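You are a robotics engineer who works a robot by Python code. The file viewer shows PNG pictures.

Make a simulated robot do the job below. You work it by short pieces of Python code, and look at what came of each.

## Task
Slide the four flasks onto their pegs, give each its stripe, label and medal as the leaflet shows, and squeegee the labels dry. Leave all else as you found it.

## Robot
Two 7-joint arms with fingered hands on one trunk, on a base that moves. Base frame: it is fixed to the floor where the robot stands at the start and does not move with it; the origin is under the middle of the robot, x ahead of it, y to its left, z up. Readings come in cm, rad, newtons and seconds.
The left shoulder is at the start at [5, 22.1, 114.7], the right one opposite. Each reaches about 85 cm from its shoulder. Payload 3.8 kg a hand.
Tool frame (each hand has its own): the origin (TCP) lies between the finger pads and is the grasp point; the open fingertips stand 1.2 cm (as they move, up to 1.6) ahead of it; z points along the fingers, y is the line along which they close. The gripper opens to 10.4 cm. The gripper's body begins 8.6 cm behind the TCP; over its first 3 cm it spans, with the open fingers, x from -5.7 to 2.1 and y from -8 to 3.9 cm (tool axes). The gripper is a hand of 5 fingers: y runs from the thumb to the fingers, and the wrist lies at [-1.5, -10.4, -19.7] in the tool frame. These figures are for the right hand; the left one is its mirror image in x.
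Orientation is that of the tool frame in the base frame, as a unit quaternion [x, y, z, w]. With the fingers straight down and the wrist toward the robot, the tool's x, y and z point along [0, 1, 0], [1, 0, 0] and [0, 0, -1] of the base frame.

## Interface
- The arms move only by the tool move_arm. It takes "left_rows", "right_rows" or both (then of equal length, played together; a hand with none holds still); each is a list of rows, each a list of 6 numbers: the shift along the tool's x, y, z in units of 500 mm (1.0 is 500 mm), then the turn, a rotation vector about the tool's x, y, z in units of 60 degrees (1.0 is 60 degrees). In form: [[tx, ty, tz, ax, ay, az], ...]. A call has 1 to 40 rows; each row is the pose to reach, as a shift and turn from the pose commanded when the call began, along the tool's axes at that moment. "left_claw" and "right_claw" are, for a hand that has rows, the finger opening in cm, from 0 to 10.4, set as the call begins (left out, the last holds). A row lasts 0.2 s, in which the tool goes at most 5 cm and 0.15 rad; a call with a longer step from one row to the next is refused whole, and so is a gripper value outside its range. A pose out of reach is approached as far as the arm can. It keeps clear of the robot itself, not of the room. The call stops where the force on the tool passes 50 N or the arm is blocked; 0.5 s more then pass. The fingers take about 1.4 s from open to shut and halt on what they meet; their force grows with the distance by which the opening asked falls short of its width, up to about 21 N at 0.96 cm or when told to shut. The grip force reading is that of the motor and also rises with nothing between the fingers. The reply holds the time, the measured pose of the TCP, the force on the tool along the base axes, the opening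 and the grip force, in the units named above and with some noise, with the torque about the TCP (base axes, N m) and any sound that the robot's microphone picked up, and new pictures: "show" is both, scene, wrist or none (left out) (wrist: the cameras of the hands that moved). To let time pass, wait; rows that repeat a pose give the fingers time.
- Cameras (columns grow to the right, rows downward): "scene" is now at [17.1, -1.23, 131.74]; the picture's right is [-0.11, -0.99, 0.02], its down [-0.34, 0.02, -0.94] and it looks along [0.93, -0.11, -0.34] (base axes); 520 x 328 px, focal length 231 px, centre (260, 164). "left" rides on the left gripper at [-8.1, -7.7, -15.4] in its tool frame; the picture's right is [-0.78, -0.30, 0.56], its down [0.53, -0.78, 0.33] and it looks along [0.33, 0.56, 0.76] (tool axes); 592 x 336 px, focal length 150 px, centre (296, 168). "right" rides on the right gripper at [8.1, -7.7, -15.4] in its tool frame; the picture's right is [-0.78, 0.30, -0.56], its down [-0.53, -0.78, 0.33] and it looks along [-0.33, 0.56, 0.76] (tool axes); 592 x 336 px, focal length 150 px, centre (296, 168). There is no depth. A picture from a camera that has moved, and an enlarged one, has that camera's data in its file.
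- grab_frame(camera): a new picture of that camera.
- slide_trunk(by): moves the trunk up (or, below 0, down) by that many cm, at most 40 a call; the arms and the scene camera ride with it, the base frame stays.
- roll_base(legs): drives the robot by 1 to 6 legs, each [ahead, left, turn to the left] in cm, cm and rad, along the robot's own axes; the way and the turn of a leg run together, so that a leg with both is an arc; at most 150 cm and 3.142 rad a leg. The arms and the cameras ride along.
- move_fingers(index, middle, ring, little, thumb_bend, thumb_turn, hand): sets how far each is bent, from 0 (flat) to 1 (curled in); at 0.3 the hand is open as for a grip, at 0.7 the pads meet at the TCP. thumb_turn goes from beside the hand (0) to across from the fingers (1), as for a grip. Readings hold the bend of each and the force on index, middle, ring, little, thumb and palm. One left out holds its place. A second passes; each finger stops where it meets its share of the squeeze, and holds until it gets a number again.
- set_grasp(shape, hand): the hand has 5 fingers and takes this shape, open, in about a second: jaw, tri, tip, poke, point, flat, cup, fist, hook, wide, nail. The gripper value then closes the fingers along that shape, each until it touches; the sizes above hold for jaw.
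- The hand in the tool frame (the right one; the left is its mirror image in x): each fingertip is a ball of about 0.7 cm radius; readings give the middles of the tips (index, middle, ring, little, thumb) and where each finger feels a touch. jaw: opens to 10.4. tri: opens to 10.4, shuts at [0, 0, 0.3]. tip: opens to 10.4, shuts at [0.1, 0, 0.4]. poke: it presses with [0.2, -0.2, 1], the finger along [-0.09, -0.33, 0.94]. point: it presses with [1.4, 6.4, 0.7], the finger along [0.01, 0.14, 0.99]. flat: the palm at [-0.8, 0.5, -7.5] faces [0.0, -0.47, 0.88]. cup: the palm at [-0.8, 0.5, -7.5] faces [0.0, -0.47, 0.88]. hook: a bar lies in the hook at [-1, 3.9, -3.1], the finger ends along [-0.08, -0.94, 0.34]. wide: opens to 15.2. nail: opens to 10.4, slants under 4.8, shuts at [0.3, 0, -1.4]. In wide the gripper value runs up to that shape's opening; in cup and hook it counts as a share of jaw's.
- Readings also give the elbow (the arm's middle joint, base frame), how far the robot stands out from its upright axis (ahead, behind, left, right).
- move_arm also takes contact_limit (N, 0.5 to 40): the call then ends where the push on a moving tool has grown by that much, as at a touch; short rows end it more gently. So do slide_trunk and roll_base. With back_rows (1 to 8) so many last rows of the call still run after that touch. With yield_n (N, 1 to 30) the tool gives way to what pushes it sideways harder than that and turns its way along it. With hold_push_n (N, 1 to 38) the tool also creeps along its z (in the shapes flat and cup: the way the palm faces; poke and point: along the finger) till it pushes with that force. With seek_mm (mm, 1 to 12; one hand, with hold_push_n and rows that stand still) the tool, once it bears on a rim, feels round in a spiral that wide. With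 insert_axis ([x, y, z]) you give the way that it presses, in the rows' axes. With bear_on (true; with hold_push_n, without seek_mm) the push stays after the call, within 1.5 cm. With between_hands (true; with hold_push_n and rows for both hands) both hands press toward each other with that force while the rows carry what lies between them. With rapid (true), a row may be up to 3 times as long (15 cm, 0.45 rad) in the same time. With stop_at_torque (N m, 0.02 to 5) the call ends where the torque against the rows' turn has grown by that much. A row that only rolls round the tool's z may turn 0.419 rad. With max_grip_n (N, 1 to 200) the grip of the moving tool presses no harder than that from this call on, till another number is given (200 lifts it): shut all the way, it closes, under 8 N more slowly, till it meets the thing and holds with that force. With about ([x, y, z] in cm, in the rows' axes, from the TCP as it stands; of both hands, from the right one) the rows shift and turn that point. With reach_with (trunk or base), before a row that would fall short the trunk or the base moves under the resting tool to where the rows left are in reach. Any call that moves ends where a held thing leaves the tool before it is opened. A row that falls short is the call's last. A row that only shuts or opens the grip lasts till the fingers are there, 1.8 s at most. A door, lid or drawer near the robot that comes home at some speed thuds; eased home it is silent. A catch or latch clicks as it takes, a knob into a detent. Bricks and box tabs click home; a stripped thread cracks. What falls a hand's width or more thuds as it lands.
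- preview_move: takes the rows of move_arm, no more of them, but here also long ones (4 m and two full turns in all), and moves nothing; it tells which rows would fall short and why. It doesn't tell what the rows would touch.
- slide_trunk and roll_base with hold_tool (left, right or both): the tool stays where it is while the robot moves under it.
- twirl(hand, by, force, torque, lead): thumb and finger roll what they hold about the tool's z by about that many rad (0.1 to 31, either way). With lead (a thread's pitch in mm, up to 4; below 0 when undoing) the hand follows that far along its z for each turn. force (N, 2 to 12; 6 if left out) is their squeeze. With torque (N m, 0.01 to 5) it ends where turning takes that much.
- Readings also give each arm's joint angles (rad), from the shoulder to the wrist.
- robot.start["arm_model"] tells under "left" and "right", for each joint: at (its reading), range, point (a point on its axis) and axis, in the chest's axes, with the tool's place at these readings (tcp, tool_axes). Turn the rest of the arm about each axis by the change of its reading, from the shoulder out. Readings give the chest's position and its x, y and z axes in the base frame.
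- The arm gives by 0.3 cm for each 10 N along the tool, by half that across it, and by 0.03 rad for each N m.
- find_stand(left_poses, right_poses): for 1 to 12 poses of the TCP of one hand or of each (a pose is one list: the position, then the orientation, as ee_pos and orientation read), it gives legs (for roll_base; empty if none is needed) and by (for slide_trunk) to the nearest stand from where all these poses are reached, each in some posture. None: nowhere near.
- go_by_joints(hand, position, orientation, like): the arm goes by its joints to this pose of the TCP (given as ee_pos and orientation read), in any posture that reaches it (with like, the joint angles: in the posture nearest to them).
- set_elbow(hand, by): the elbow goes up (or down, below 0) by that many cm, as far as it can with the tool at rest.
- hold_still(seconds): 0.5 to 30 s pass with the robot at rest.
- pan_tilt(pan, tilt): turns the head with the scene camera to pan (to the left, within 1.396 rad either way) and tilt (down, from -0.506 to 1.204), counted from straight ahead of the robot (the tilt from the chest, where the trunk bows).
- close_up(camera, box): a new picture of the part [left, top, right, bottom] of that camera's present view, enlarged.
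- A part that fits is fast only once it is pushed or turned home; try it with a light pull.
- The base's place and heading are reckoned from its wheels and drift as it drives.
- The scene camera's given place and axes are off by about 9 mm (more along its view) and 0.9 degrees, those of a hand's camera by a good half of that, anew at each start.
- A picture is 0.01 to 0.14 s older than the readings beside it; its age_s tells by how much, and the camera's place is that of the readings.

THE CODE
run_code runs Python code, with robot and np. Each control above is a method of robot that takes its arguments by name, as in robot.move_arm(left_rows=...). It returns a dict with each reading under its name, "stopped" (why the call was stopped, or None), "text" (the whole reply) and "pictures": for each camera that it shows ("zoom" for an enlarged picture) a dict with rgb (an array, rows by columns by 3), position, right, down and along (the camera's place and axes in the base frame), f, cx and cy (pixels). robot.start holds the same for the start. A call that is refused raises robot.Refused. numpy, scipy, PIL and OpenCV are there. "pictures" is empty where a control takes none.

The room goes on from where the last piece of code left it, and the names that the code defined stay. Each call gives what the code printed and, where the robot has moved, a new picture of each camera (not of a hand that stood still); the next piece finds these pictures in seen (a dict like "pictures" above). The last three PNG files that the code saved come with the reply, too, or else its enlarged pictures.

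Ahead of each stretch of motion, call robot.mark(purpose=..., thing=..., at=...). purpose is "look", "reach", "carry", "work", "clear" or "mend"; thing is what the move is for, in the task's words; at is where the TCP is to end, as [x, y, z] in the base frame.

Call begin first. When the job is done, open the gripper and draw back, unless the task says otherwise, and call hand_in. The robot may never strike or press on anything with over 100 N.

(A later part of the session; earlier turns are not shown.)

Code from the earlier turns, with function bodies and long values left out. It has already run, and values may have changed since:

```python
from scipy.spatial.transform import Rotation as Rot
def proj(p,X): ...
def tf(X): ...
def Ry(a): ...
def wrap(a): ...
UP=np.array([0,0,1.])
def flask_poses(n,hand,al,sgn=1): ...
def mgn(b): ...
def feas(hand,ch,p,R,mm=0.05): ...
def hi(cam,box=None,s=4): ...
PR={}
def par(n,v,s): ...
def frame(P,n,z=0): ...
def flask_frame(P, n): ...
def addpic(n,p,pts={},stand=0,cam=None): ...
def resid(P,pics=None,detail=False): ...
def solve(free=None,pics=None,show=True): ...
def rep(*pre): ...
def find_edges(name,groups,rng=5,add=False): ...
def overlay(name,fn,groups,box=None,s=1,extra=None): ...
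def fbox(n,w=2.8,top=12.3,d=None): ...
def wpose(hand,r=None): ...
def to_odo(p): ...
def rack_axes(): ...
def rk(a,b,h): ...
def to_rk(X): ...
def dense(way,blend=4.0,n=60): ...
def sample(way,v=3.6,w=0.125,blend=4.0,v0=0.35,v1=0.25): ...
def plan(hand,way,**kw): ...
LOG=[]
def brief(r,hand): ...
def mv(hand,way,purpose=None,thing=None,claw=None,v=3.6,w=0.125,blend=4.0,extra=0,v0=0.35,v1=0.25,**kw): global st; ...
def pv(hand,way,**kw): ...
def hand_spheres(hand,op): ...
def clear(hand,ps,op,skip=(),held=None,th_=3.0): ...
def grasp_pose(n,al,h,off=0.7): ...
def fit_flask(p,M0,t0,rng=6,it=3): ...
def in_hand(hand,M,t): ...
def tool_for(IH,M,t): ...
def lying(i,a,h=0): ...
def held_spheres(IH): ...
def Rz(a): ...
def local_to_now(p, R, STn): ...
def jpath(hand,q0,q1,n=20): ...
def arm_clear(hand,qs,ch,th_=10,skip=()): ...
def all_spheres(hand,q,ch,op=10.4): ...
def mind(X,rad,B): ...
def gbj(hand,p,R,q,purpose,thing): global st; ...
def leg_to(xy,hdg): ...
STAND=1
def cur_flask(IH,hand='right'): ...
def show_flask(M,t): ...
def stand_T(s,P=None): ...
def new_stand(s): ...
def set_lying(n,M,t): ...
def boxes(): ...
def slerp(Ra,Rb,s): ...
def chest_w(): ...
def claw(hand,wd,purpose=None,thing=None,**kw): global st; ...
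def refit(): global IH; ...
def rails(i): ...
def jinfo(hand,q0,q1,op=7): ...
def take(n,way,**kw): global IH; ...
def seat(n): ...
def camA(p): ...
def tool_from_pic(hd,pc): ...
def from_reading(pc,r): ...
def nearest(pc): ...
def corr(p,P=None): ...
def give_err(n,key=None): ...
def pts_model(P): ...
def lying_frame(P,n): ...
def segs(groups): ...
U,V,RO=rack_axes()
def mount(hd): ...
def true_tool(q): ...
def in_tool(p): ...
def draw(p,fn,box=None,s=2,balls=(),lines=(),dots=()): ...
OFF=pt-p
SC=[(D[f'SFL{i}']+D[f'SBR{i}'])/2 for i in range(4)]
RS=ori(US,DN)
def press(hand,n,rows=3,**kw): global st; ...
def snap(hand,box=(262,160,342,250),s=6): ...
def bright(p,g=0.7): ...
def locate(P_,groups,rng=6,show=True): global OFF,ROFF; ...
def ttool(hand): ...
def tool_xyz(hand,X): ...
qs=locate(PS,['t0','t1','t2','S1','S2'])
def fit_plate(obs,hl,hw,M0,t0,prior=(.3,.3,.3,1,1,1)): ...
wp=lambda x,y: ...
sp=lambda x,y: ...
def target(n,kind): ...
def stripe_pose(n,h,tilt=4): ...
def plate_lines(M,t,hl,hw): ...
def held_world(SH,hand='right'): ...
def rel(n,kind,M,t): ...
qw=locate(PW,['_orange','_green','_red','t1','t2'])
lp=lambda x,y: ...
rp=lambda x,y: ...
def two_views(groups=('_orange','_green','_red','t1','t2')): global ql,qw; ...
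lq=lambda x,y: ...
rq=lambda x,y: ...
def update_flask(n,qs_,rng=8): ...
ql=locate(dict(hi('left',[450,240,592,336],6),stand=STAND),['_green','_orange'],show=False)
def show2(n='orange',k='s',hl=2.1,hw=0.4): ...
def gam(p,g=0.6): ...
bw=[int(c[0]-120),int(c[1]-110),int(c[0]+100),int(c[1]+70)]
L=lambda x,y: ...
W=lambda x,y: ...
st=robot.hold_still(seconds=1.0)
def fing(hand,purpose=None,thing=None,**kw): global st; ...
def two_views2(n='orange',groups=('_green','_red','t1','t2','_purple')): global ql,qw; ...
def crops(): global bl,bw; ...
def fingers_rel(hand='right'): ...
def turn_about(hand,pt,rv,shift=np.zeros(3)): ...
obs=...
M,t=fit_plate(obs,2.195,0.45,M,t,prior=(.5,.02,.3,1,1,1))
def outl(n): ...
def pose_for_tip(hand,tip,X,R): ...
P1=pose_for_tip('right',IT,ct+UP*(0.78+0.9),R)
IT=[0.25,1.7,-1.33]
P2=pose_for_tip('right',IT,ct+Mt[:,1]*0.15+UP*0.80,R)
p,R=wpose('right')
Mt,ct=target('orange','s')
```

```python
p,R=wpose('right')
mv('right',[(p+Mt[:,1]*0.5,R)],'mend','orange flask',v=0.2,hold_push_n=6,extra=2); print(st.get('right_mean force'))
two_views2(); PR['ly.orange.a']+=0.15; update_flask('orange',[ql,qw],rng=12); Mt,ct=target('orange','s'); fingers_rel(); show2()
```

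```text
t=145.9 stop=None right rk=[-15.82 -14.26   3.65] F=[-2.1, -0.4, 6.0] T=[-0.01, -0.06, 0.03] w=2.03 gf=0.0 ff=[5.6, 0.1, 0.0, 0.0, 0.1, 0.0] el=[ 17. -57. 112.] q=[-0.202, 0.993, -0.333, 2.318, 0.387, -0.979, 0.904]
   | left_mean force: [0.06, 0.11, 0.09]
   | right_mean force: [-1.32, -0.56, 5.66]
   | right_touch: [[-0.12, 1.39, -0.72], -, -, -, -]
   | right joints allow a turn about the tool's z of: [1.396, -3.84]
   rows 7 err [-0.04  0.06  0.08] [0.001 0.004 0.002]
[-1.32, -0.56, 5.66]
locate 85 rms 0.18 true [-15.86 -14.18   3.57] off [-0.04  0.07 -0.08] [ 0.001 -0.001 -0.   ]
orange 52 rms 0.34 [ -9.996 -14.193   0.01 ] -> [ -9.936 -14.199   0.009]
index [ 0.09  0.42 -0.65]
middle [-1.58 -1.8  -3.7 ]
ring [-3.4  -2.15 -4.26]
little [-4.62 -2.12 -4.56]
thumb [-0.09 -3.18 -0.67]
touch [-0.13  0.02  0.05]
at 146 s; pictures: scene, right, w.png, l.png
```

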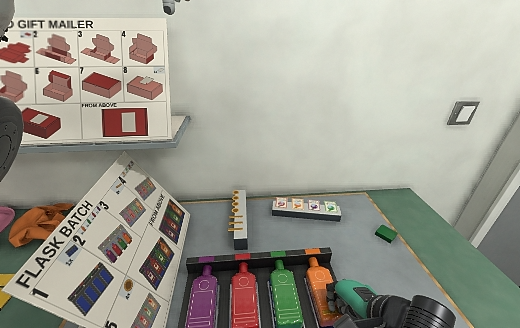

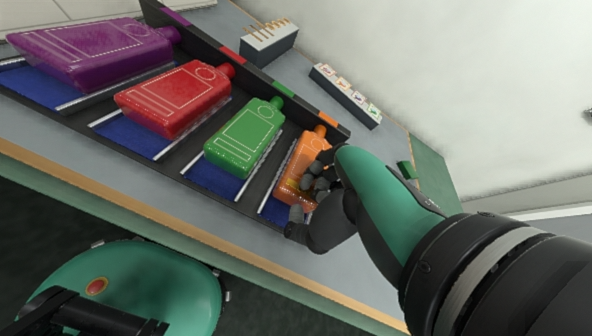

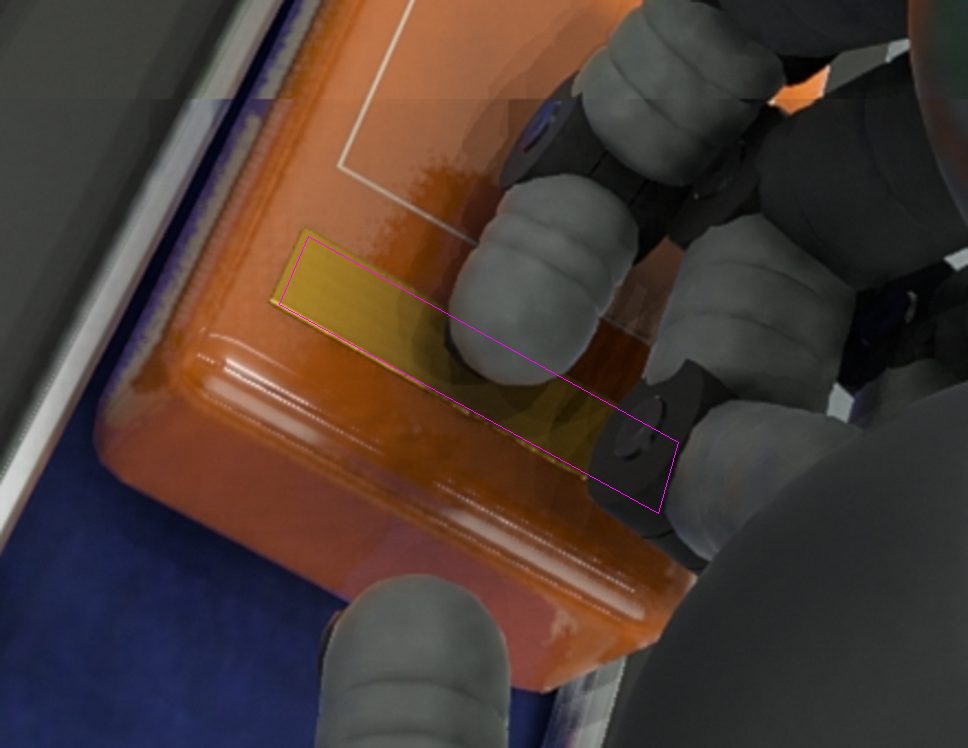

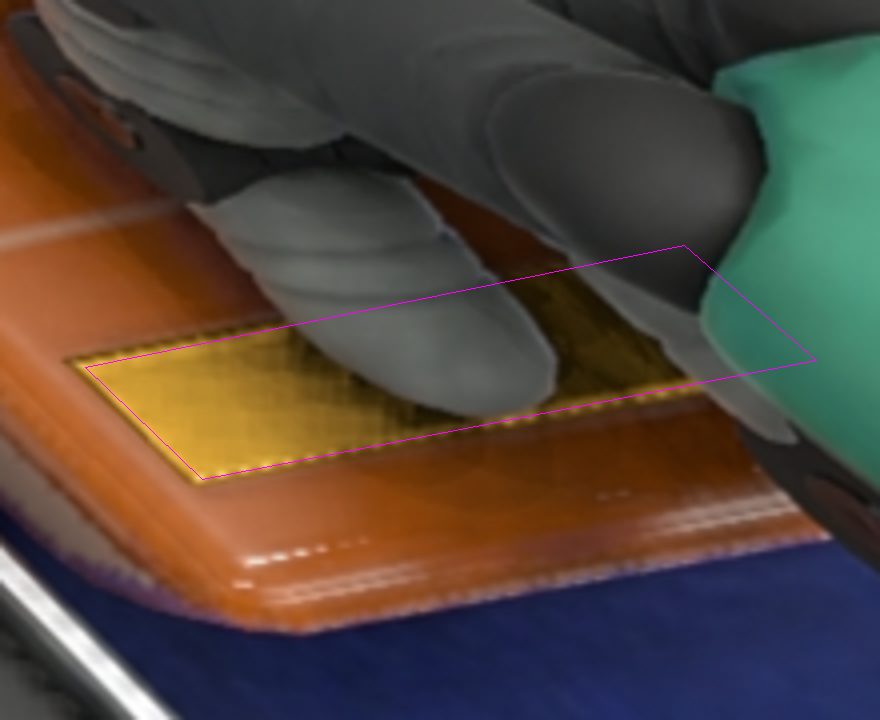

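```python
p,R=wpose('right'); lf=Mt[:,0]
mv('right',[(p-lf*1.5,R,0.01),(p+lf*1.8,R)],'work','stripe',v=0.6,hold_push_n=5)
fingers_rel()
print(RS.round(3),[to_rk(x).round(2) for x in SC])
```

```text
t=148.4 stop=None right rk=[-15.76 -12.66   3.61] F=[0.7, 0.1, 2.7] T=[0.04, 0.01, 0.0] w=2.1 gf=0.1 ff=[2.1, 0.0, 0.0, 0.0, 0.1, 0.1] el=[ 17. -56. 111.] q=[-0.154, 0.932, -0.386, 2.32, 0.347, -1.04, 0.901]
   | right_touch: [[-0.07, 1.41, -0.71], -, -, -, -]
   | right joints allow a turn about the tool's z of: [1.222, -4.014]
   rows 10 err [ 0.07 -0.21 -0.04] [-0.     0.    -0.002]
index [ 1.61  0.42 -0.58]
middle [ 0.01 -1.73 -3.66]
ring [-1.81 -2.08 -4.22]
little [-3.02 -2.06 -4.53]
thumb [ 1.5  -3.11 -0.63]
touch [1.51 0.11 0.09]
[[-0.326  0.946  0.   ]
 [ 0.946  0.326  0.   ]
 [ 0.     0.    -1.   ]] [array([8.01, 6.73, 4.96]), array([10.7 ,  6.68,  4.96]), array([13.4 ,  6.64,  4.96]), array([16.1 ,  6.59,  4.96])]
at 148 s; pictures: scene, right
```

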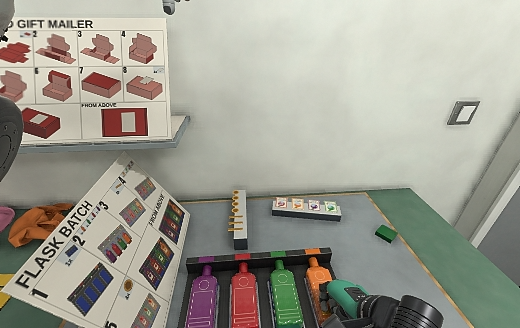

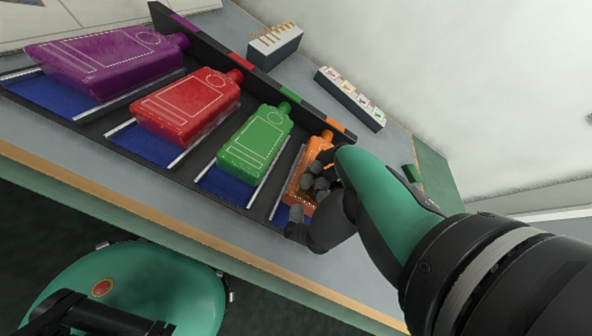

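```python
SHn=(np.eye(3),np.array([-1.2,0,0.35]))
ch=chest_w(); print(tf(ch[0]))
for i in (1,2,3):
    p,R=tool_for(SHn,RS,SC[i]); print('pick',i,to_rk(p).round(2),feas('right',ch,p,R))
def place_pose(n,IH,tilt,h,hl=2.195):
    Mt,ct=target(n,'s'); M=Mt@Ry(np.radians(tilt)); end=ct-Mt[:,0]*hl+UP*(h+0.04); c=end+M[:,0]*hl
    return tool_for(IH,M,c)
for n in ('green','red','purple'):
    p,R=place_pose(n,SHn,13,0); print(n,to_rk(p).round(2),feas('right',ch,p,R))
    print('   up',feas('right',ch,p+UP*3,R))
```

```text
[ 13.936 -11.155 129.329]
pick 1 [10.72  7.88  5.31] k0 [0,140] best 0.46@85 q=[ 1.3  0.1 -1.6  0.9  0.8 -1.   1.1] el=[ 46. -32. 121.]
     k1 [50,140] best 0.46@85 q=[ 1.3  0.1 -1.6  0.9 -2.4  1.  -2. ] el=[ 46. -32. 121.]
pick 2 [13.42  7.84  5.31] k0 [0,140] best 0.34@85 q=[ 1.3 -0.1 -1.6  0.7  0.9 -0.9  1. ] el=[ 46. -29. 121.]
     k1 [50,140] best 0.34@85 q=[ 1.3 -0.1 -1.6  0.7 -2.3  0.9 -2.1] el=[ 46. -29. 121.]
pick 3 [16.12  7.79  5.31] out of reach
green [-14.48  -3.72   5.5 ] k0 [-25,120] best 0.23@-10 q=[-0.2 -0.1 -0.2  2.3 -0.1 -1.4  0.2] el=[ 13. -30. 101.]
     k1 [75,120] best 0.10@105 q=[ 1.6  0.9 -2.2  2.3 -2.8  1.  -1.1] el=[ 39. -54. 128.]
   up k0 [-20,120] best 0.18@-15 q=[-0.2 -0.2 -0.2  2.3 -0.1 -1.5  0.1] el=[ 14. -27. 101.]
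     k1 [55,120] best 0.18@90 q=[ 1.3  1.  -1.8  2.3 -2.7  1.1 -1.4] el=[ 35. -56. 124.]
     k2 [125,125] best 0.06@125 q=[-1.1  2.5  0.6  2.3  0.5 -0.9  2.3] el=[ 41. -50. 138.]
     k3 [125,125] best 0.06@125 q=[-1.1  2.5  0.6  2.3 -2.7  0.9 -0.9] el=[ 41. -50. 138.]
red [-14.47   5.76   5.5 ] k0 [-25,140] best 0.37@-5 q=[-0.1 -0.  -0.6  2.1 -0.2 -1.4  0.6] el=[ 17. -31. 100.]
     k1 [-25,-20] best 0.09@-25 q=[-0.3 -0.3 -0.4  2.1  2.8  1.3 -2.9] el=[ 13. -23. 102.]
     k1 [75,140] best 0.25@115 q=[ 1.7  0.4 -2.3  2.1 -2.6  1.1 -0.9] el=[ 46. -43. 132.]
   up k0 [-25,145] best 0.32@-5 q=[-0.1 -0.1 -0.6  2.2 -0.2 -1.5  0.5] el=[ 18. -30. 100.]
     k1 [-25,-20] best 0.08@-20 q=[-0.2 -0.3 -0.5  2.2  2.8  1.4 -2.8] el=[ 15. -24. 102.]
     k1 [65,145] best 0.32@115 q=[ 1.8  0.4 -2.2  2.2 -2.5  1.1 -0.9] el=[ 45. -44. 133.]
purple [-14.46  15.18   5.5 ] k0 [-20,155] best 0.59@70 q=[ 1.   0.3 -1.6  1.9  0.3 -1.4  1.8] el=[ 42. -39. 114.]
     k1 [-20,0] best 0.14@-15 q=[-0.1 -0.3 -0.7  1.9  2.7  1.3 -2.5] el=[ 18. -24. 101.]
     k1 [70,155] best 0.40@115 q=[ 1.7  0.1 -2.2  1.9 -2.5  1.1 -0.8] el=[ 47. -34. 131.]
   up k0 [-20,160] best 0.55@75 q=[ 1.2  0.3 -1.6  2.   0.4 -1.4  1.8] el=[ 44. -39. 117.]
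     k1 [-20,-5] best 0.15@-10 q=[ 0.  -0.2 -0.7  2.   2.7  1.5 -2.5] el=[ 20. -25. 101.]
     k1 [65,160] best 0.45@115 q=[ 1.8  0.1 -2.1  2.  -2.4  1.1 -0.9] el=[ 47. -35. 132.]
at 148 s; pictures: none, as the robot has not moved
```

```python
p,R=wpose('right'); pk,Rk=tool_for(SHn,RS,SC[1])
via=rk(0,1,11.5)
way=[(p+UP*3+Mt[:,1]*0.5,R,2.0),(via,slerp(R,Rk,0.8))]
pv('right',way)
mv('right',way,'reach','stripe',v=3.6,v1=0.5)
st=robot.set_grasp(shape='tip',hand='right'); brief(st,'right')
mv('right',[(pk+UP*4.5-U*1.0,Rk,2.0),(pk+UP*1.8,Rk)],'reach','stripe',claw=1.4,v=2.2,extra=0)
print(st['right_fingertips'])
PW=snap('right',(200,110,380,260),6); qw=locate(PW,['S1','S2','S3','t0','t1','t2','t3','M0','M1'])
def balls(hand='right',idx=(0,4)):
    p,R=ttool(hand); return [(p+R@np.array(st[hand+'_fingertips'][i]),0.7) for i in idx]
c=proj(qw,SC[1]); draw(gam(qw,0.8),'w.png',[int(c[0]-260),int(c[1]-260),int(c[0]+260),int(c[1]+200)],2,balls=balls(),lines=[plate_lines(RS,SC[i],2.195,0.45) for i in (1,2,3)])
```

```text
9 rows: every row is in reach
t=150.6 stop=None right rk=[ 0.    1.12 11.44] F=[-0.4, -0.2, -0.6] T=[0.0, 0.01, -0.02] w=2.02 gf=0.1 ff=[0.0, 0.0, 0.0, 0.1, 0.0, 0.0] el=[ 37. -39. 107.] q=[0.661, 0.272, -0.752, 1.752, 0.204, -1.539, 0.791]
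   | right joints allow a turn about the tool's z of: [1.047, -2.443]
   rows 8 err [ 0.    0.12 -0.06] [-0.007  0.002  0.   ]
t=151.5 stop=None right rk=[ 0.01  1.1  11.41] F=[0.0, -0.1, 0.7] T=[0.02, -0.03, 0.0] w=9.24 gf=0.0 ff=[0.0, 0.1, 0.0, 0.0, 0.0, 0.0] el=[ 37. -39. 107.] q=[0.66, 0.274, -0.752, 1.754, 0.204, -1.538, 0.792]
t=154.0 stop=None right rk=[10.87  7.83  6.9 ] F=[0.7, 0.3, 0.2] T=[-0.01, -0.02, 0.02] w=1.25 gf=0.0 ff=[0.0, 0.0, 0.0, 0.1, 0.1, 0.0] el=[ 43. -30. 114.] q=[0.991, -0.038, -0.913, 0.939, 0.246, -1.189, 0.808]
   | right joints allow a turn about the tool's z of: [0.524, -1.047]
   rows 9 err [ 0.15 -0.06 -0.22] [-0.001  0.006  0.003]
[[0.11, 0.86, 0.37], [-0.89, -0.39, -4.88], [-2.58, -0.79, -5.69], [-3.61, -0.78, -6.28], [0.11, -1.14, 0.22]]
locate 41 rms 0.2 true [10.82  7.85  6.92] off [-0.05  0.03  0.03] [ 0.    -0.002  0.002]
at 154 s; pictures: scene, right, w.png
```

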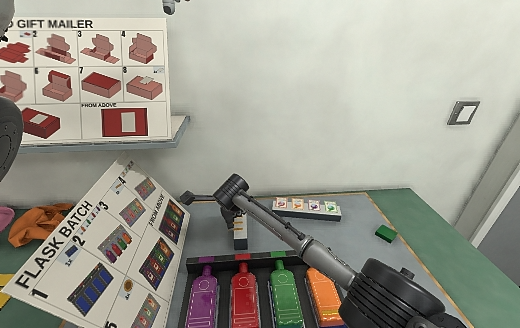

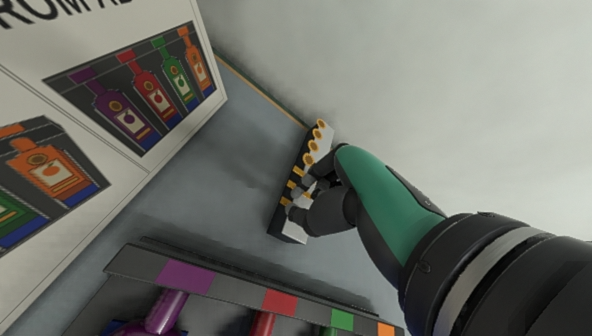

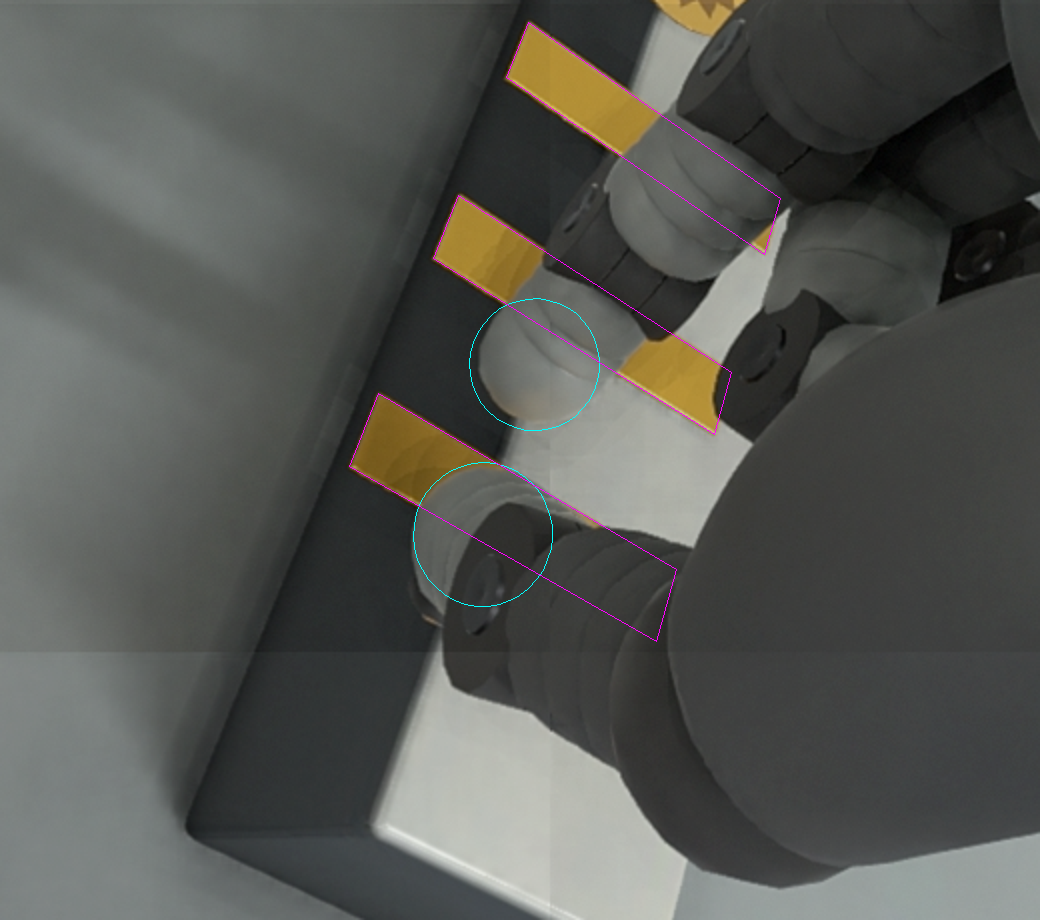

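```python
g=robot.grab_frame(camera='left')['pictures']['left']
p,R=ttool('right')
PL=dict(hi('left',[350,150,592,336],6),stand=STAND); ql=locate(PL,['_green','_red','_orange','_purple','t0','t1','t2','t3'],show=False)
c=proj(ql,p); print(c)
draw(gam(ql,0.8),'l.png',[int(c[0]-150),int(c[1]-170),int(c[0]+150),int(c[1]+110)],3.5,balls=balls(),lines=[plate_lines(RS,SC[i],2.195,0.45) for i in (1,2,3)])
Mt,ct=target('orange','s'); c=proj(ql,ct)
draw(ql,'o.png',[int(c[0]-200),int(c[1]-150),int(c[0]+150),int(c[1]+90)],3,lines=outl('orange'))
```

```text
[231.758 466.822]
at 154 s; pictures: l.png, o.png
```

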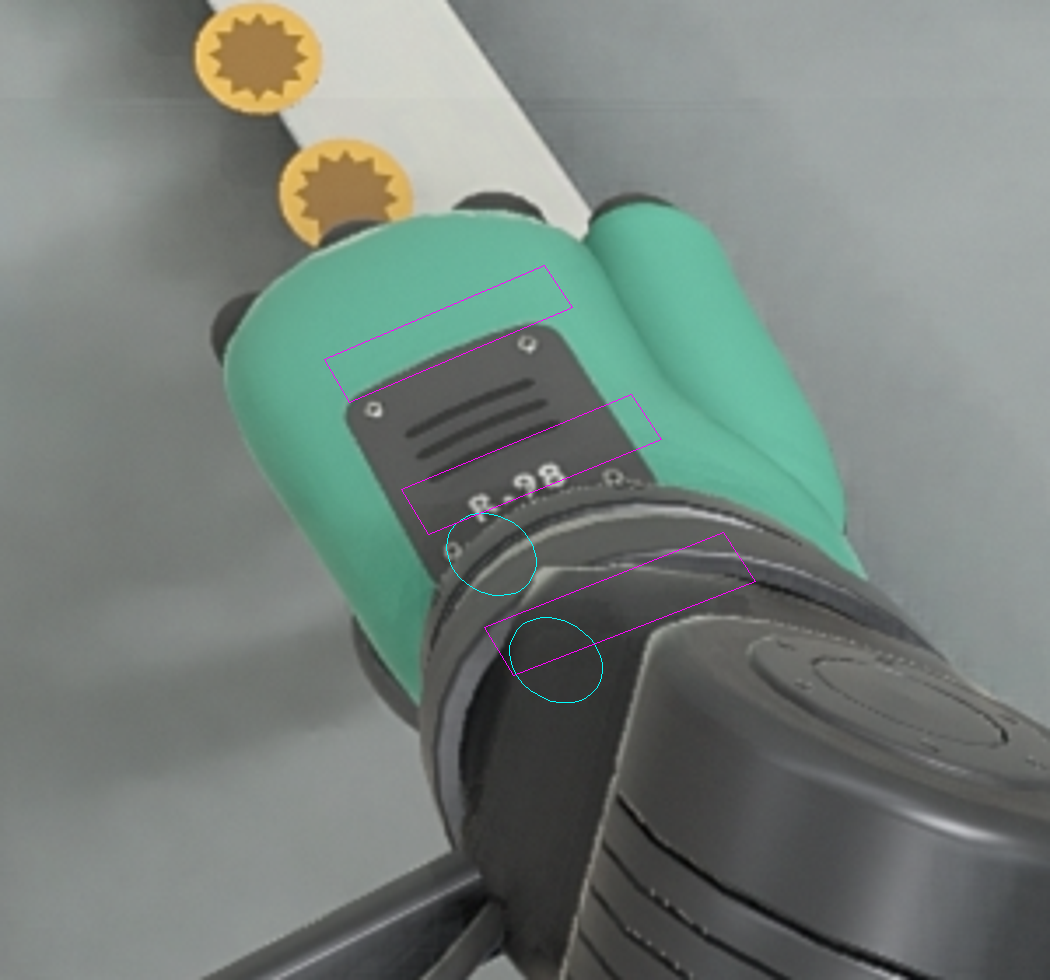

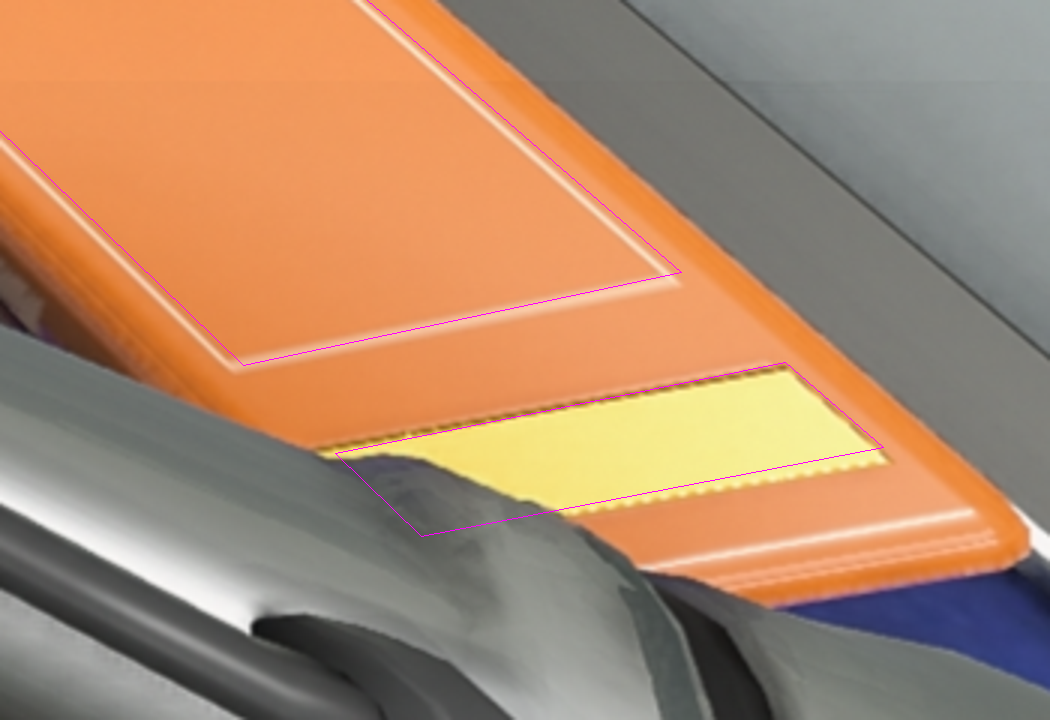

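```python
c=proj(qw,SC[1]); x0,y0=int(c[0]-260),int(c[1]-260)
qt=in_tool(qw)
def ray(q,px): 
    d=np.array(q['along'])+np.array(q['right'])*(px[0]-q['cx'])/q['f']+np.array(q['down'])*(px[1]-q['cy'])/q['f']; return np.array(q['position']),d
def onx(q,px,x): o,d=ray(q,px); return o+d*(x-o[0])/d[0]
for nm,px,x in (('iDIP',(585,205),0.95),('iPIP',(722,45),1.3),('itip',(540,360),0.11),('tIP',(482,592),0.95),('ttip',(484,535),0.11)):
    print(nm,[onx(qt,[x0+px[0]/2,y0+px[1]/2],xx).round(2) for xx in (x-0.2,x,x+0.2)])
draw(gam(qw,0.7),'w.png',[x0+180,y0+60,x0+380,y0+360],4)
```

```text
iDIP [array([ 0.75,  2.16, -0.8 ]), array([ 0.95,  1.91, -1.2 ]), array([ 1.15,  1.65, -1.59])]
iPIP [array([ 1.1 ,  3.06, -3.17]), array([ 1.3 ,  2.77, -3.52]), array([ 1.5 ,  2.47, -3.87])]
itip [array([-0.09,  1.1 ,  0.68]), array([0.11, 0.89, 0.28]), array([ 0.31,  0.69, -0.11])]
tIP [array([ 0.75, -2.25, -1.39]), array([ 0.95, -2.39, -1.77]), array([ 1.15, -2.52, -2.15])]
ttip [array([-0.09, -1.  ,  0.59]), array([ 0.11, -1.16,  0.19]), array([ 0.31, -1.31, -0.2 ])]
at 154 s; pictures: w.png
```

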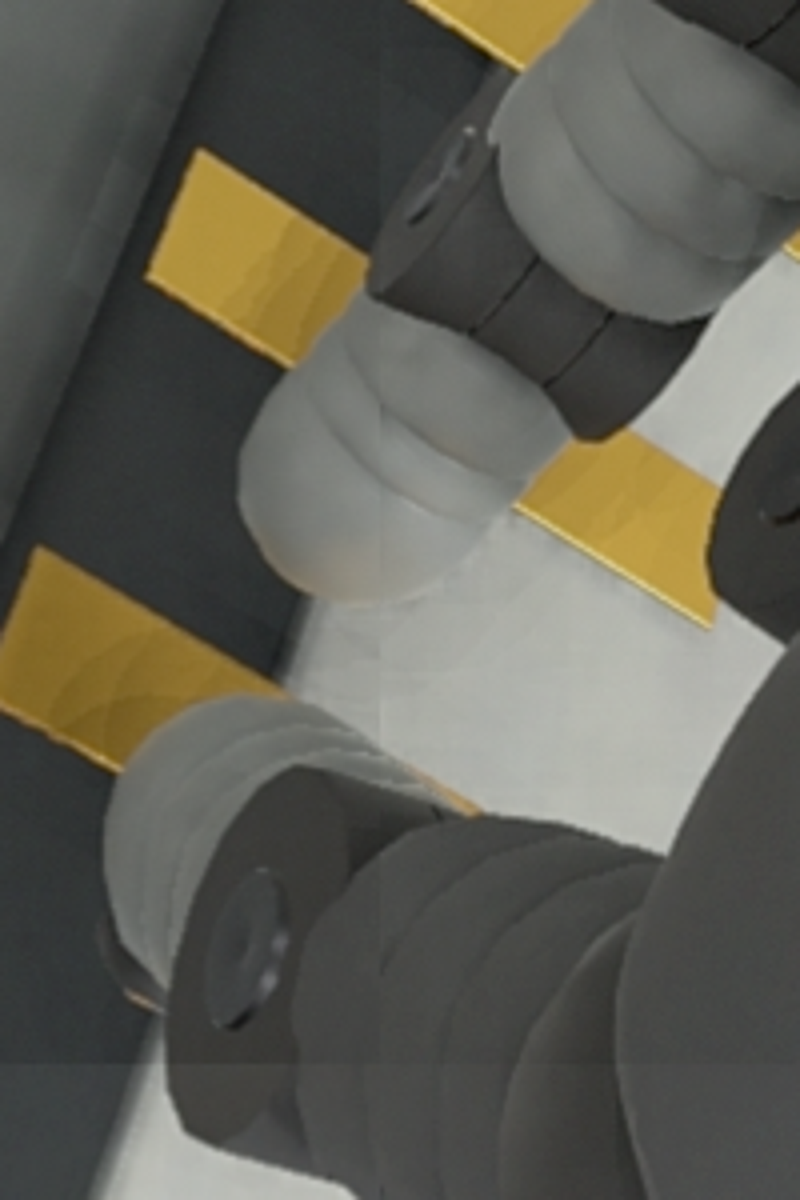

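```python
SHn=(np.eye(3),np.array([-1.2,-0.12,0.25]))
def cmd(p,R): return p-OFF,ROFF.T@R
pk,Rk=cmd(*tool_for(SHn,RS,SC[1]))
p,R=wpose('right')
mv('right',[(pk+UP*1.2,Rk,0.3),(pk,Rk)],'reach','stripe',claw=2.15,v=0.6,extra=1)
def look_pick(i,groups):
    global qw
    PW=snap('right',(200,110,380,260),6); qw=locate(PW,groups)
    p,R=ttool('right'); print(st['right_fingertips'][0],st['right_fingertips'][4],'stripe in tool',(R.T@(SC[i]-p)).round(2))
    c=proj(qw,SC[i]); draw(gam(qw,0.7),'w.png',[int(c[0]-170),int(c[1]-190),int(c[0]+130),int(c[1]+110)],3.5,balls=balls(),lines=[plate_lines(RS,SC[k],2.195,0.45) for k in range(i,4)])
look_pick(1,['S2','S3','t0','t1','t2','t3','M0','M1'])
```

```text
t=155.7 stop=None right rk=[10.74  7.88  5.29] F=[-1.8, 0.4, -0.1] T=[0.02, 0.01, 0.03] w=2.25 gf=0.1 ff=[1.5, 0.0, 0.1, 0.0, 0.4, 0.0] el=[ 43. -30. 114.] q=[1.004, -0.021, -0.998, 0.916, 0.286, -1.14, 0.862]
   | right_touch: [[-0.21, 2.27, 0.49], -, -, -, [-0.72, -1.9, 0.36]]
   | right joints allow a turn about the tool's z of: [0.524, -1.047]
   rows 6 err [-0.05  0.07  0.18] [-0.    -0.007  0.002]
locate 26 rms 0.38 true [10.65  7.93  5.27] off [-0.1   0.04 -0.01] [0.001 0.001 0.   ]
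[0.02, 1.65, 0.34] [0.05, -1.92, 0.26] stripe in tool [-1.24  0.07  0.31]
at 156 s; pictures: scene, right, w.png
```

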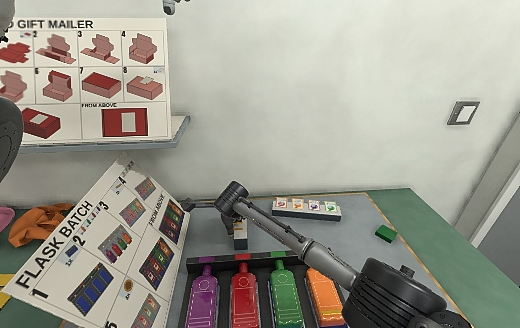

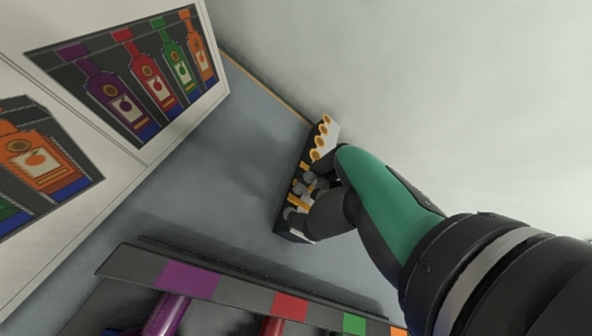

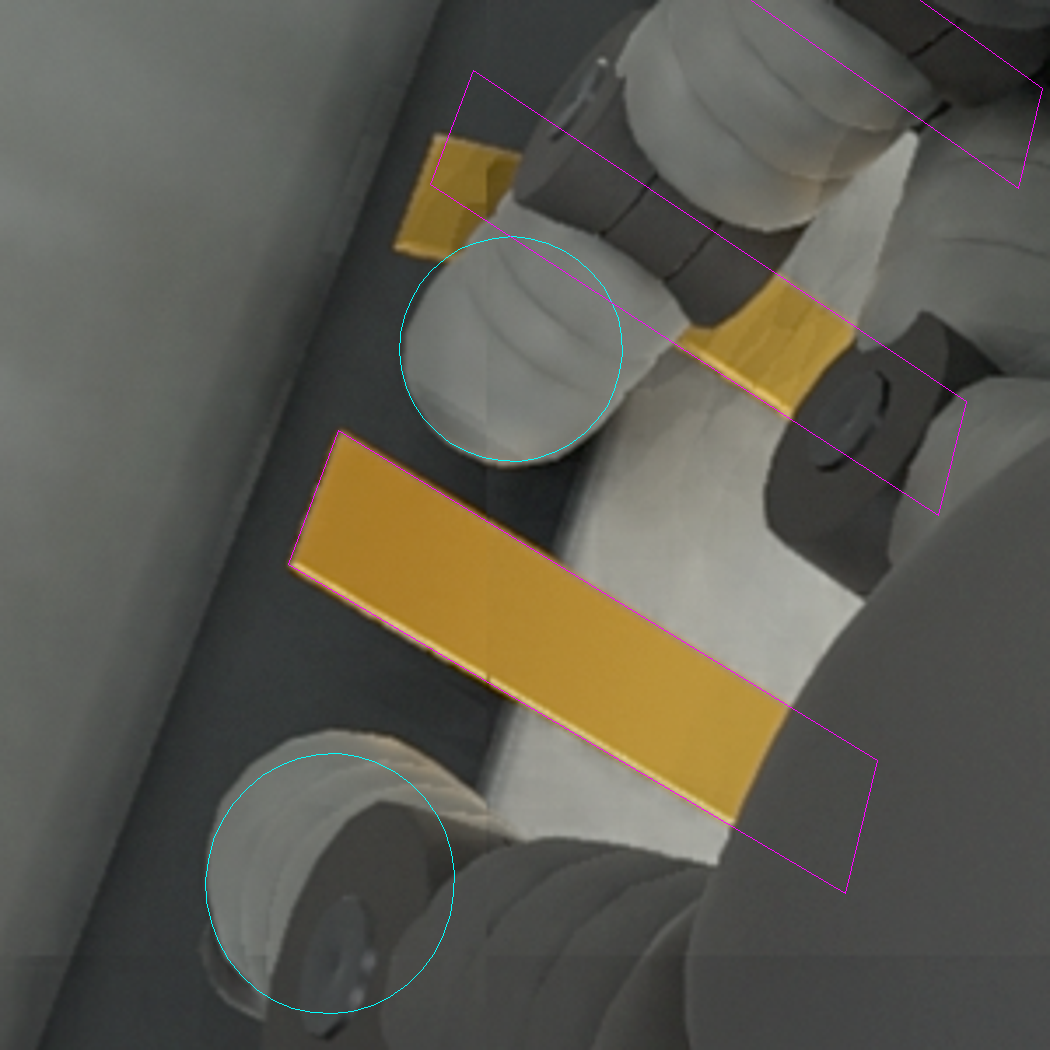

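```python
robot.mark(purpose='reach',thing='stripe',at=st['right_ee_pos'])
d=np.array([0.12,0.18,0.03])/50
rows=[list(map(float,d*k))+[0,0,0] for k in (0.2,0.6,1,1,1,1)]
st=robot.move_arm(right_rows=rows,right_claw=0,max_grip_n=2); LOG.append(st); brief(st,'right')
look_pick(1,['S2','S3','t0','t1','t2','t3','M0','M1'])
```

```text
t=158.5 stop=None right rk=[10.85  8.13  5.17] F=[-0.2, -0.1, 0.1] T=[0.0, 0.03, 0.01] w=0.08 gf=1.9 ff=[0.1, 0.0, 0.0, 0.1, 0.0, 0.0] el=[ 43. -30. 115.] q=[1.018, -0.021, -1.026, 0.899, 0.307, -1.126, 0.874]
   | left_mean force: [-0.02, 0.02, 0.06]
   | right_mean force: [0.13, 0.09, 0.12]
   | right joints allow a turn about the tool's z of: [0.524, -1.047]
locate 29 rms 0.21 true [10.77  8.05  5.29] off [-0.08 -0.08  0.13] [ 0.002  0.001 -0.   ]
[0.12, 0.74, 0.45] [0.14, -0.64, 0.34] stripe in tool [-1.37 -0.05  0.33]
at 159 s; pictures: scene, right, w.png
```

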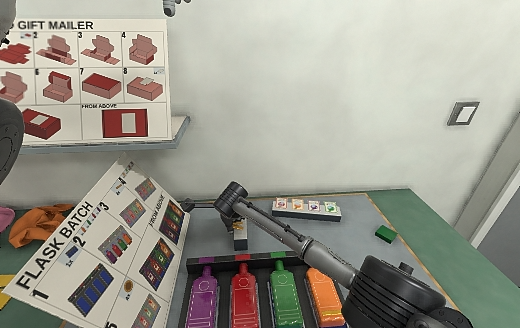

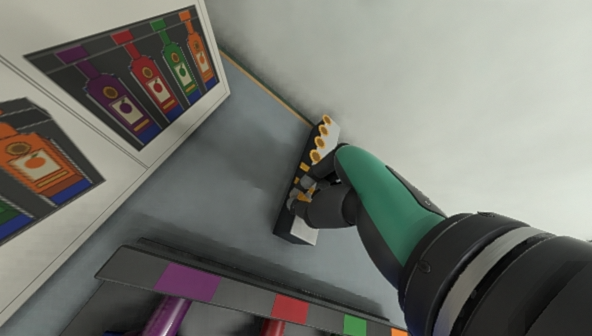

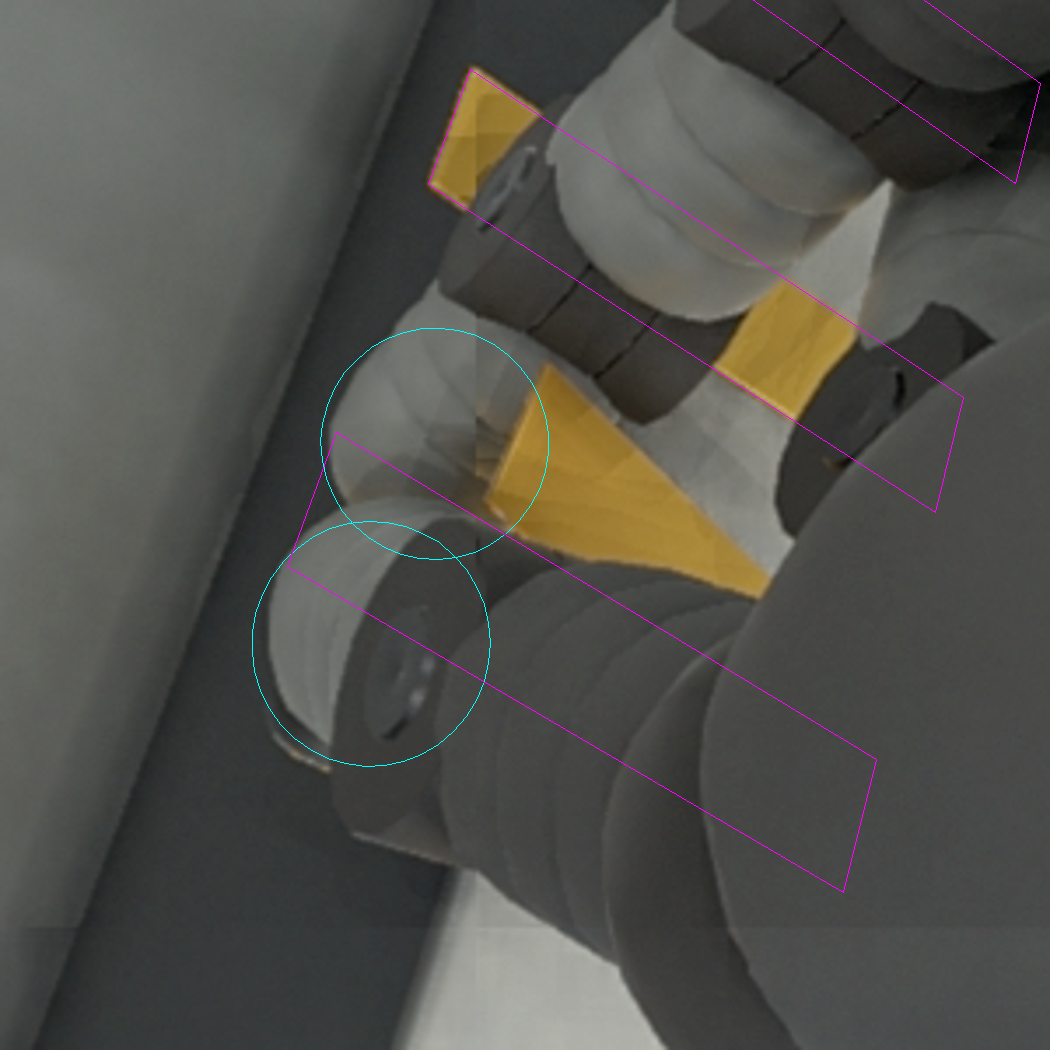

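```python
claw('right',1.5,'mend','stripe',max_grip_n=200)
look_pick(1,['S2','S3','t0','t1','t2','t3','M0','M1'])
```

```text
t=159.5 stop=None right rk=[10.84  8.11  5.15] F=[-0.3, -0.5, -0.2] T=[-0.02, -0.01, -0.02] w=1.57 gf=0.0 ff=[0.4, 0.1, 0.0, 0.1, 0.0, 0.0] el=[ 43. -30. 115.] q=[1.018, -0.021, -1.026, 0.899, 0.307, -1.126, 0.874]
   | left_mean force: [0.03, -0.13, -0.08]
   | right_mean force: [0.05, 0.0, 0.12]
   | right_touch: [[0.02, 2.19, 0.41], -, -, -, -]
   | right joints allow a turn about the tool's z of: [0.524, -1.047]
locate 28 rms 0.45 true [10.76  8.01  5.27] off [-0.08 -0.1   0.13] [0.001 0.002 0.001]
[-0.02, 1.39, 0.41] [0.07, -1.55, 0.29] stripe in tool [-1.33 -0.04  0.31]
at 160 s; pictures: scene, right, w.png
```

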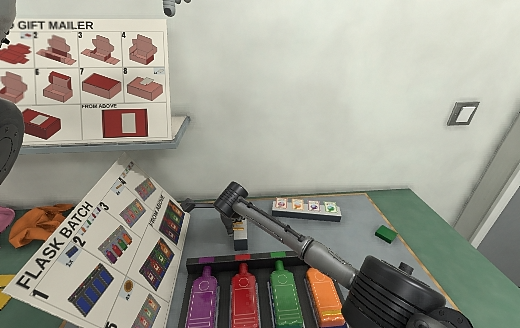

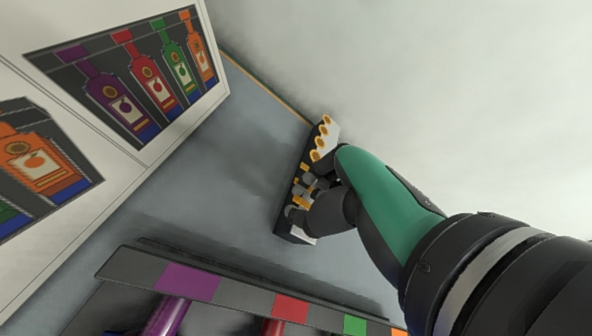

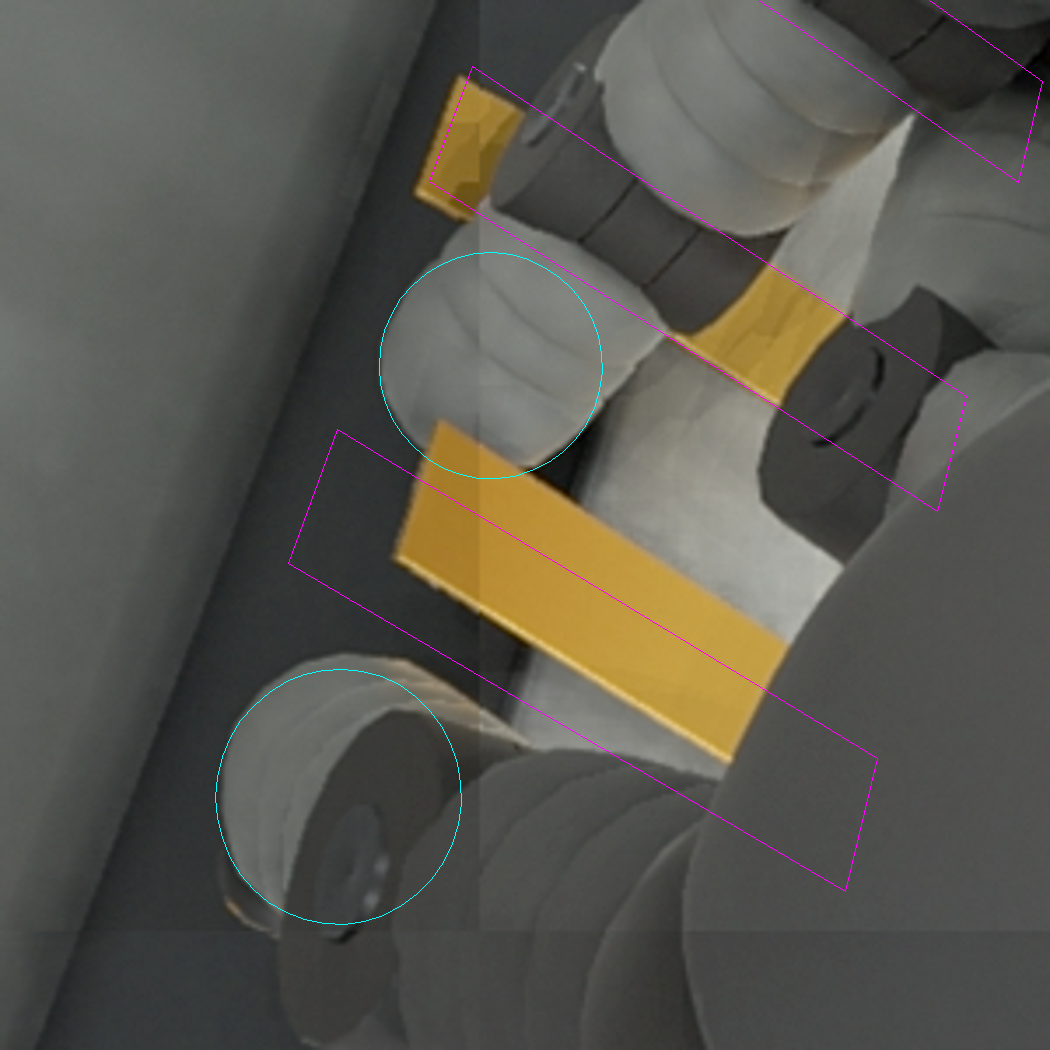

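```python
PSn=dict(hi('scene',[215,195,265,255],6),stand=STAND); qs=locate(PSn,['t0','t1','t2','t3','b0','b1','b2','b3'])
c=proj(qs,SC[1]); bs=[int(c[0]-80),int(c[1]-80),int(c[0]+80),int(c[1]+70)]
draw(gam(qs,0.7),'s.png',bs,6,balls=balls(),lines=[plate_lines(RS,SC[1],2.195,0.45)])
c=proj(qw,SC[1]); bw=[int(c[0]-170),int(c[1]-190)]
W=lambda x,y:np.array([bw[0]+x/3.5,bw[1]+y/3.5])
obs=[(qw,'BL',W(440,420)),(qw,'FL',W(395,553)),(qw,'B',W(787,645)),(qw,'F',W(730,757))]
M,t=fit_plate(obs,2.195,0.45,RS,SC[1],prior=(.01,.3,.3,1,1,.3)); print(((t-SC[1])@RS).round(2),np.degrees(Rot.from_matrix(RS.T@M).as_rotvec()).round(1))
print([((c_-SC[1])@RS).round(2) for c_ in plate_lines(M,t,2.195,0.45)[:4]])
```

```text
Traceback (most recent call last):
  File "code141", line 1, in <module>
    PSn=dict(hi('scene',[215,195,265,255],6),stand=STAND); qs=locate(PSn,['t0','t1','t2','t3','b0','b1','b2','b3'])
                                                              ~~~~~~^^^^^^^^^^^^^^^^^^^^^^^^^^^^^^^^^^^^^^^^^^^^^^^
  File "code90", line 13, in locate
    s=least_squares(f,[PR[k_] for k_ in ks]); PR.update(zip(ks,map(float,s.x)))
  File "code90", line 11, in f
    P=dict(PR); P.update(zip(ks,x)); q=corr(p,P); A=proj(q,A3);B=proj(q,B3); d=B-A; d/=np.linalg.norm(d,axis=1)[:,None]; r=d[:,0]*(X-A)[:,1]-d[:,1]*(X-A)[:,0]
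                                                    ~~~~^^^^^^
  File "code5", line 10, in proj
    d=np.array(X,float)-np.array(p['position'])
      ~~~~~~~~~~~~~~~~~^~~~~~~~~~~~~~~~~~~~~~~~
ValueError: operands could not be broadcast together with shapes (0,) (3,)
at 160 s; pictures: 1066_zoom.png, 1067_zoom.png
```

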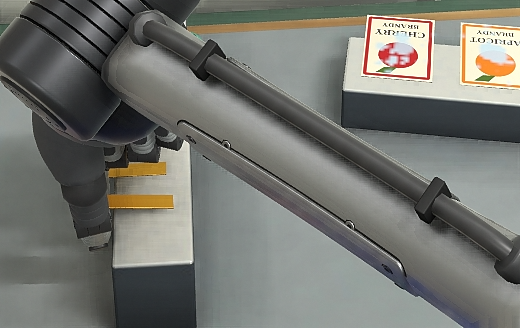

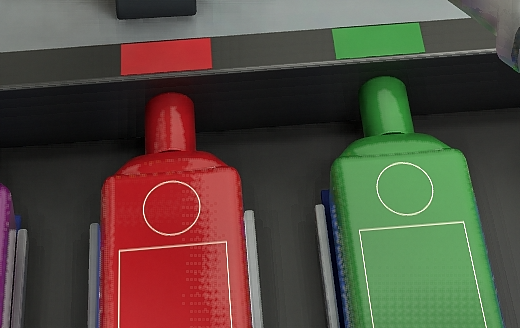

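```python
PSn=dict(hi('scene',[190,185,300,328],6),stand=STAND); qs=locate(PSn,['t0','t1','t2','t3','b0','b1','b2','b3','_red','_green'],rng=10)
c=proj(qs,SC[1]); bs=[int(c[0]-80),int(c[1]-80),int(c[0]+80),int(c[1]+90)]
D=pts_model(PR); print([k for k in D.keys()][:80])
draw(gam(qs,0.7),'s.png',bs,6,balls=balls(),lines=[plate_lines(RS,SC[k],2.195,0.45) for k in (1,2)])
c=proj(qw,SC[1]); bw=[int(c[0]-170),int(c[1]-190)]
W=lambda x,y:np.array([bw[0]+x/3.5,bw[1]+y/3.5])
obs=[(qw,'BL',W(440,420)),(qw,'FL',W(395,553)),(qw,'B',W(787,645)),(qw,'F',W(730,757))]
M,t=fit_plate(obs,2.195,0.45,RS,SC[1],prior=(.01,.3,.3,1,1,.3)); print(((t-SC[1])@RS).round(2),np.degrees(Rot.from_matrix(RS.T@M).as_rotvec()).round(1))
print([((c_-SC[1])@RS).round(2) for c_ in plate_lines(M,t,2.195,0.45)[:4]])
```

```text
['tBL0', 'tBR0', 'tFL0', 'tFR0', 'bBL0', 'bBR0', 'bFL0', 'bFR0', 'rBL0', 'rBR0', 'rFL0', 'rFR0', 'peg0', 'tBL1', 'tBR1', 'tFL1', 'tFR1', 'bBL1', 'bBR1', 'bFL1', 'bFR1', 'rBL1', 'rBR1', 'rFL1', 'rFR1', 'peg1', 'tBL2', 'tBR2', 'tFL2', 'tFR2', 'bBL2', 'bBR2', 'bFL2', 'bFR2', 'rBL2', 'rBR2', 'rFL2', 'rFR2', 'peg2', 'tBL3', 'tBR3', 'tFL3', 'tFR3', 'bBL3', 'bBR3', 'bFL3', 'bFR3', 'rBL3', 'rBR3', 'rFL3', 'rFR3', 'peg3', 'plFL', 'plFR', 'green.lTL', 'green.lTR', 'green.lBL', 'green.lBR', 'green.sTL', 'green.sTR', 'green.sBL', 'green.sBR', 'green.mc', 'green.mouth', 'green.m0', 'green.m1', 'green.m2', 'green.m3', 'green.m4', 'green.m5', 'green.m6', 'green.m7', 'green.m8', 'green.m9', 'green.m10', 'green.m11', 'orange.lTL', 'orange.lTR', 'orange.lBL', 'orange.lBR']
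plate rms 0.25 sd [0.6 2.1 1. ] [0.11 0.06 0.18]
[-0.62  0.44  0.14] [ 0.1  3.8 -1. ]
[array([ 1.58,  0.85, -0.01]), array([ 1.56, -0.05, -0.01]), array([-2.82,  0.03,  0.28]), array([-2.8 ,  0.93,  0.28])]
at 160 s; pictures: s.png
```

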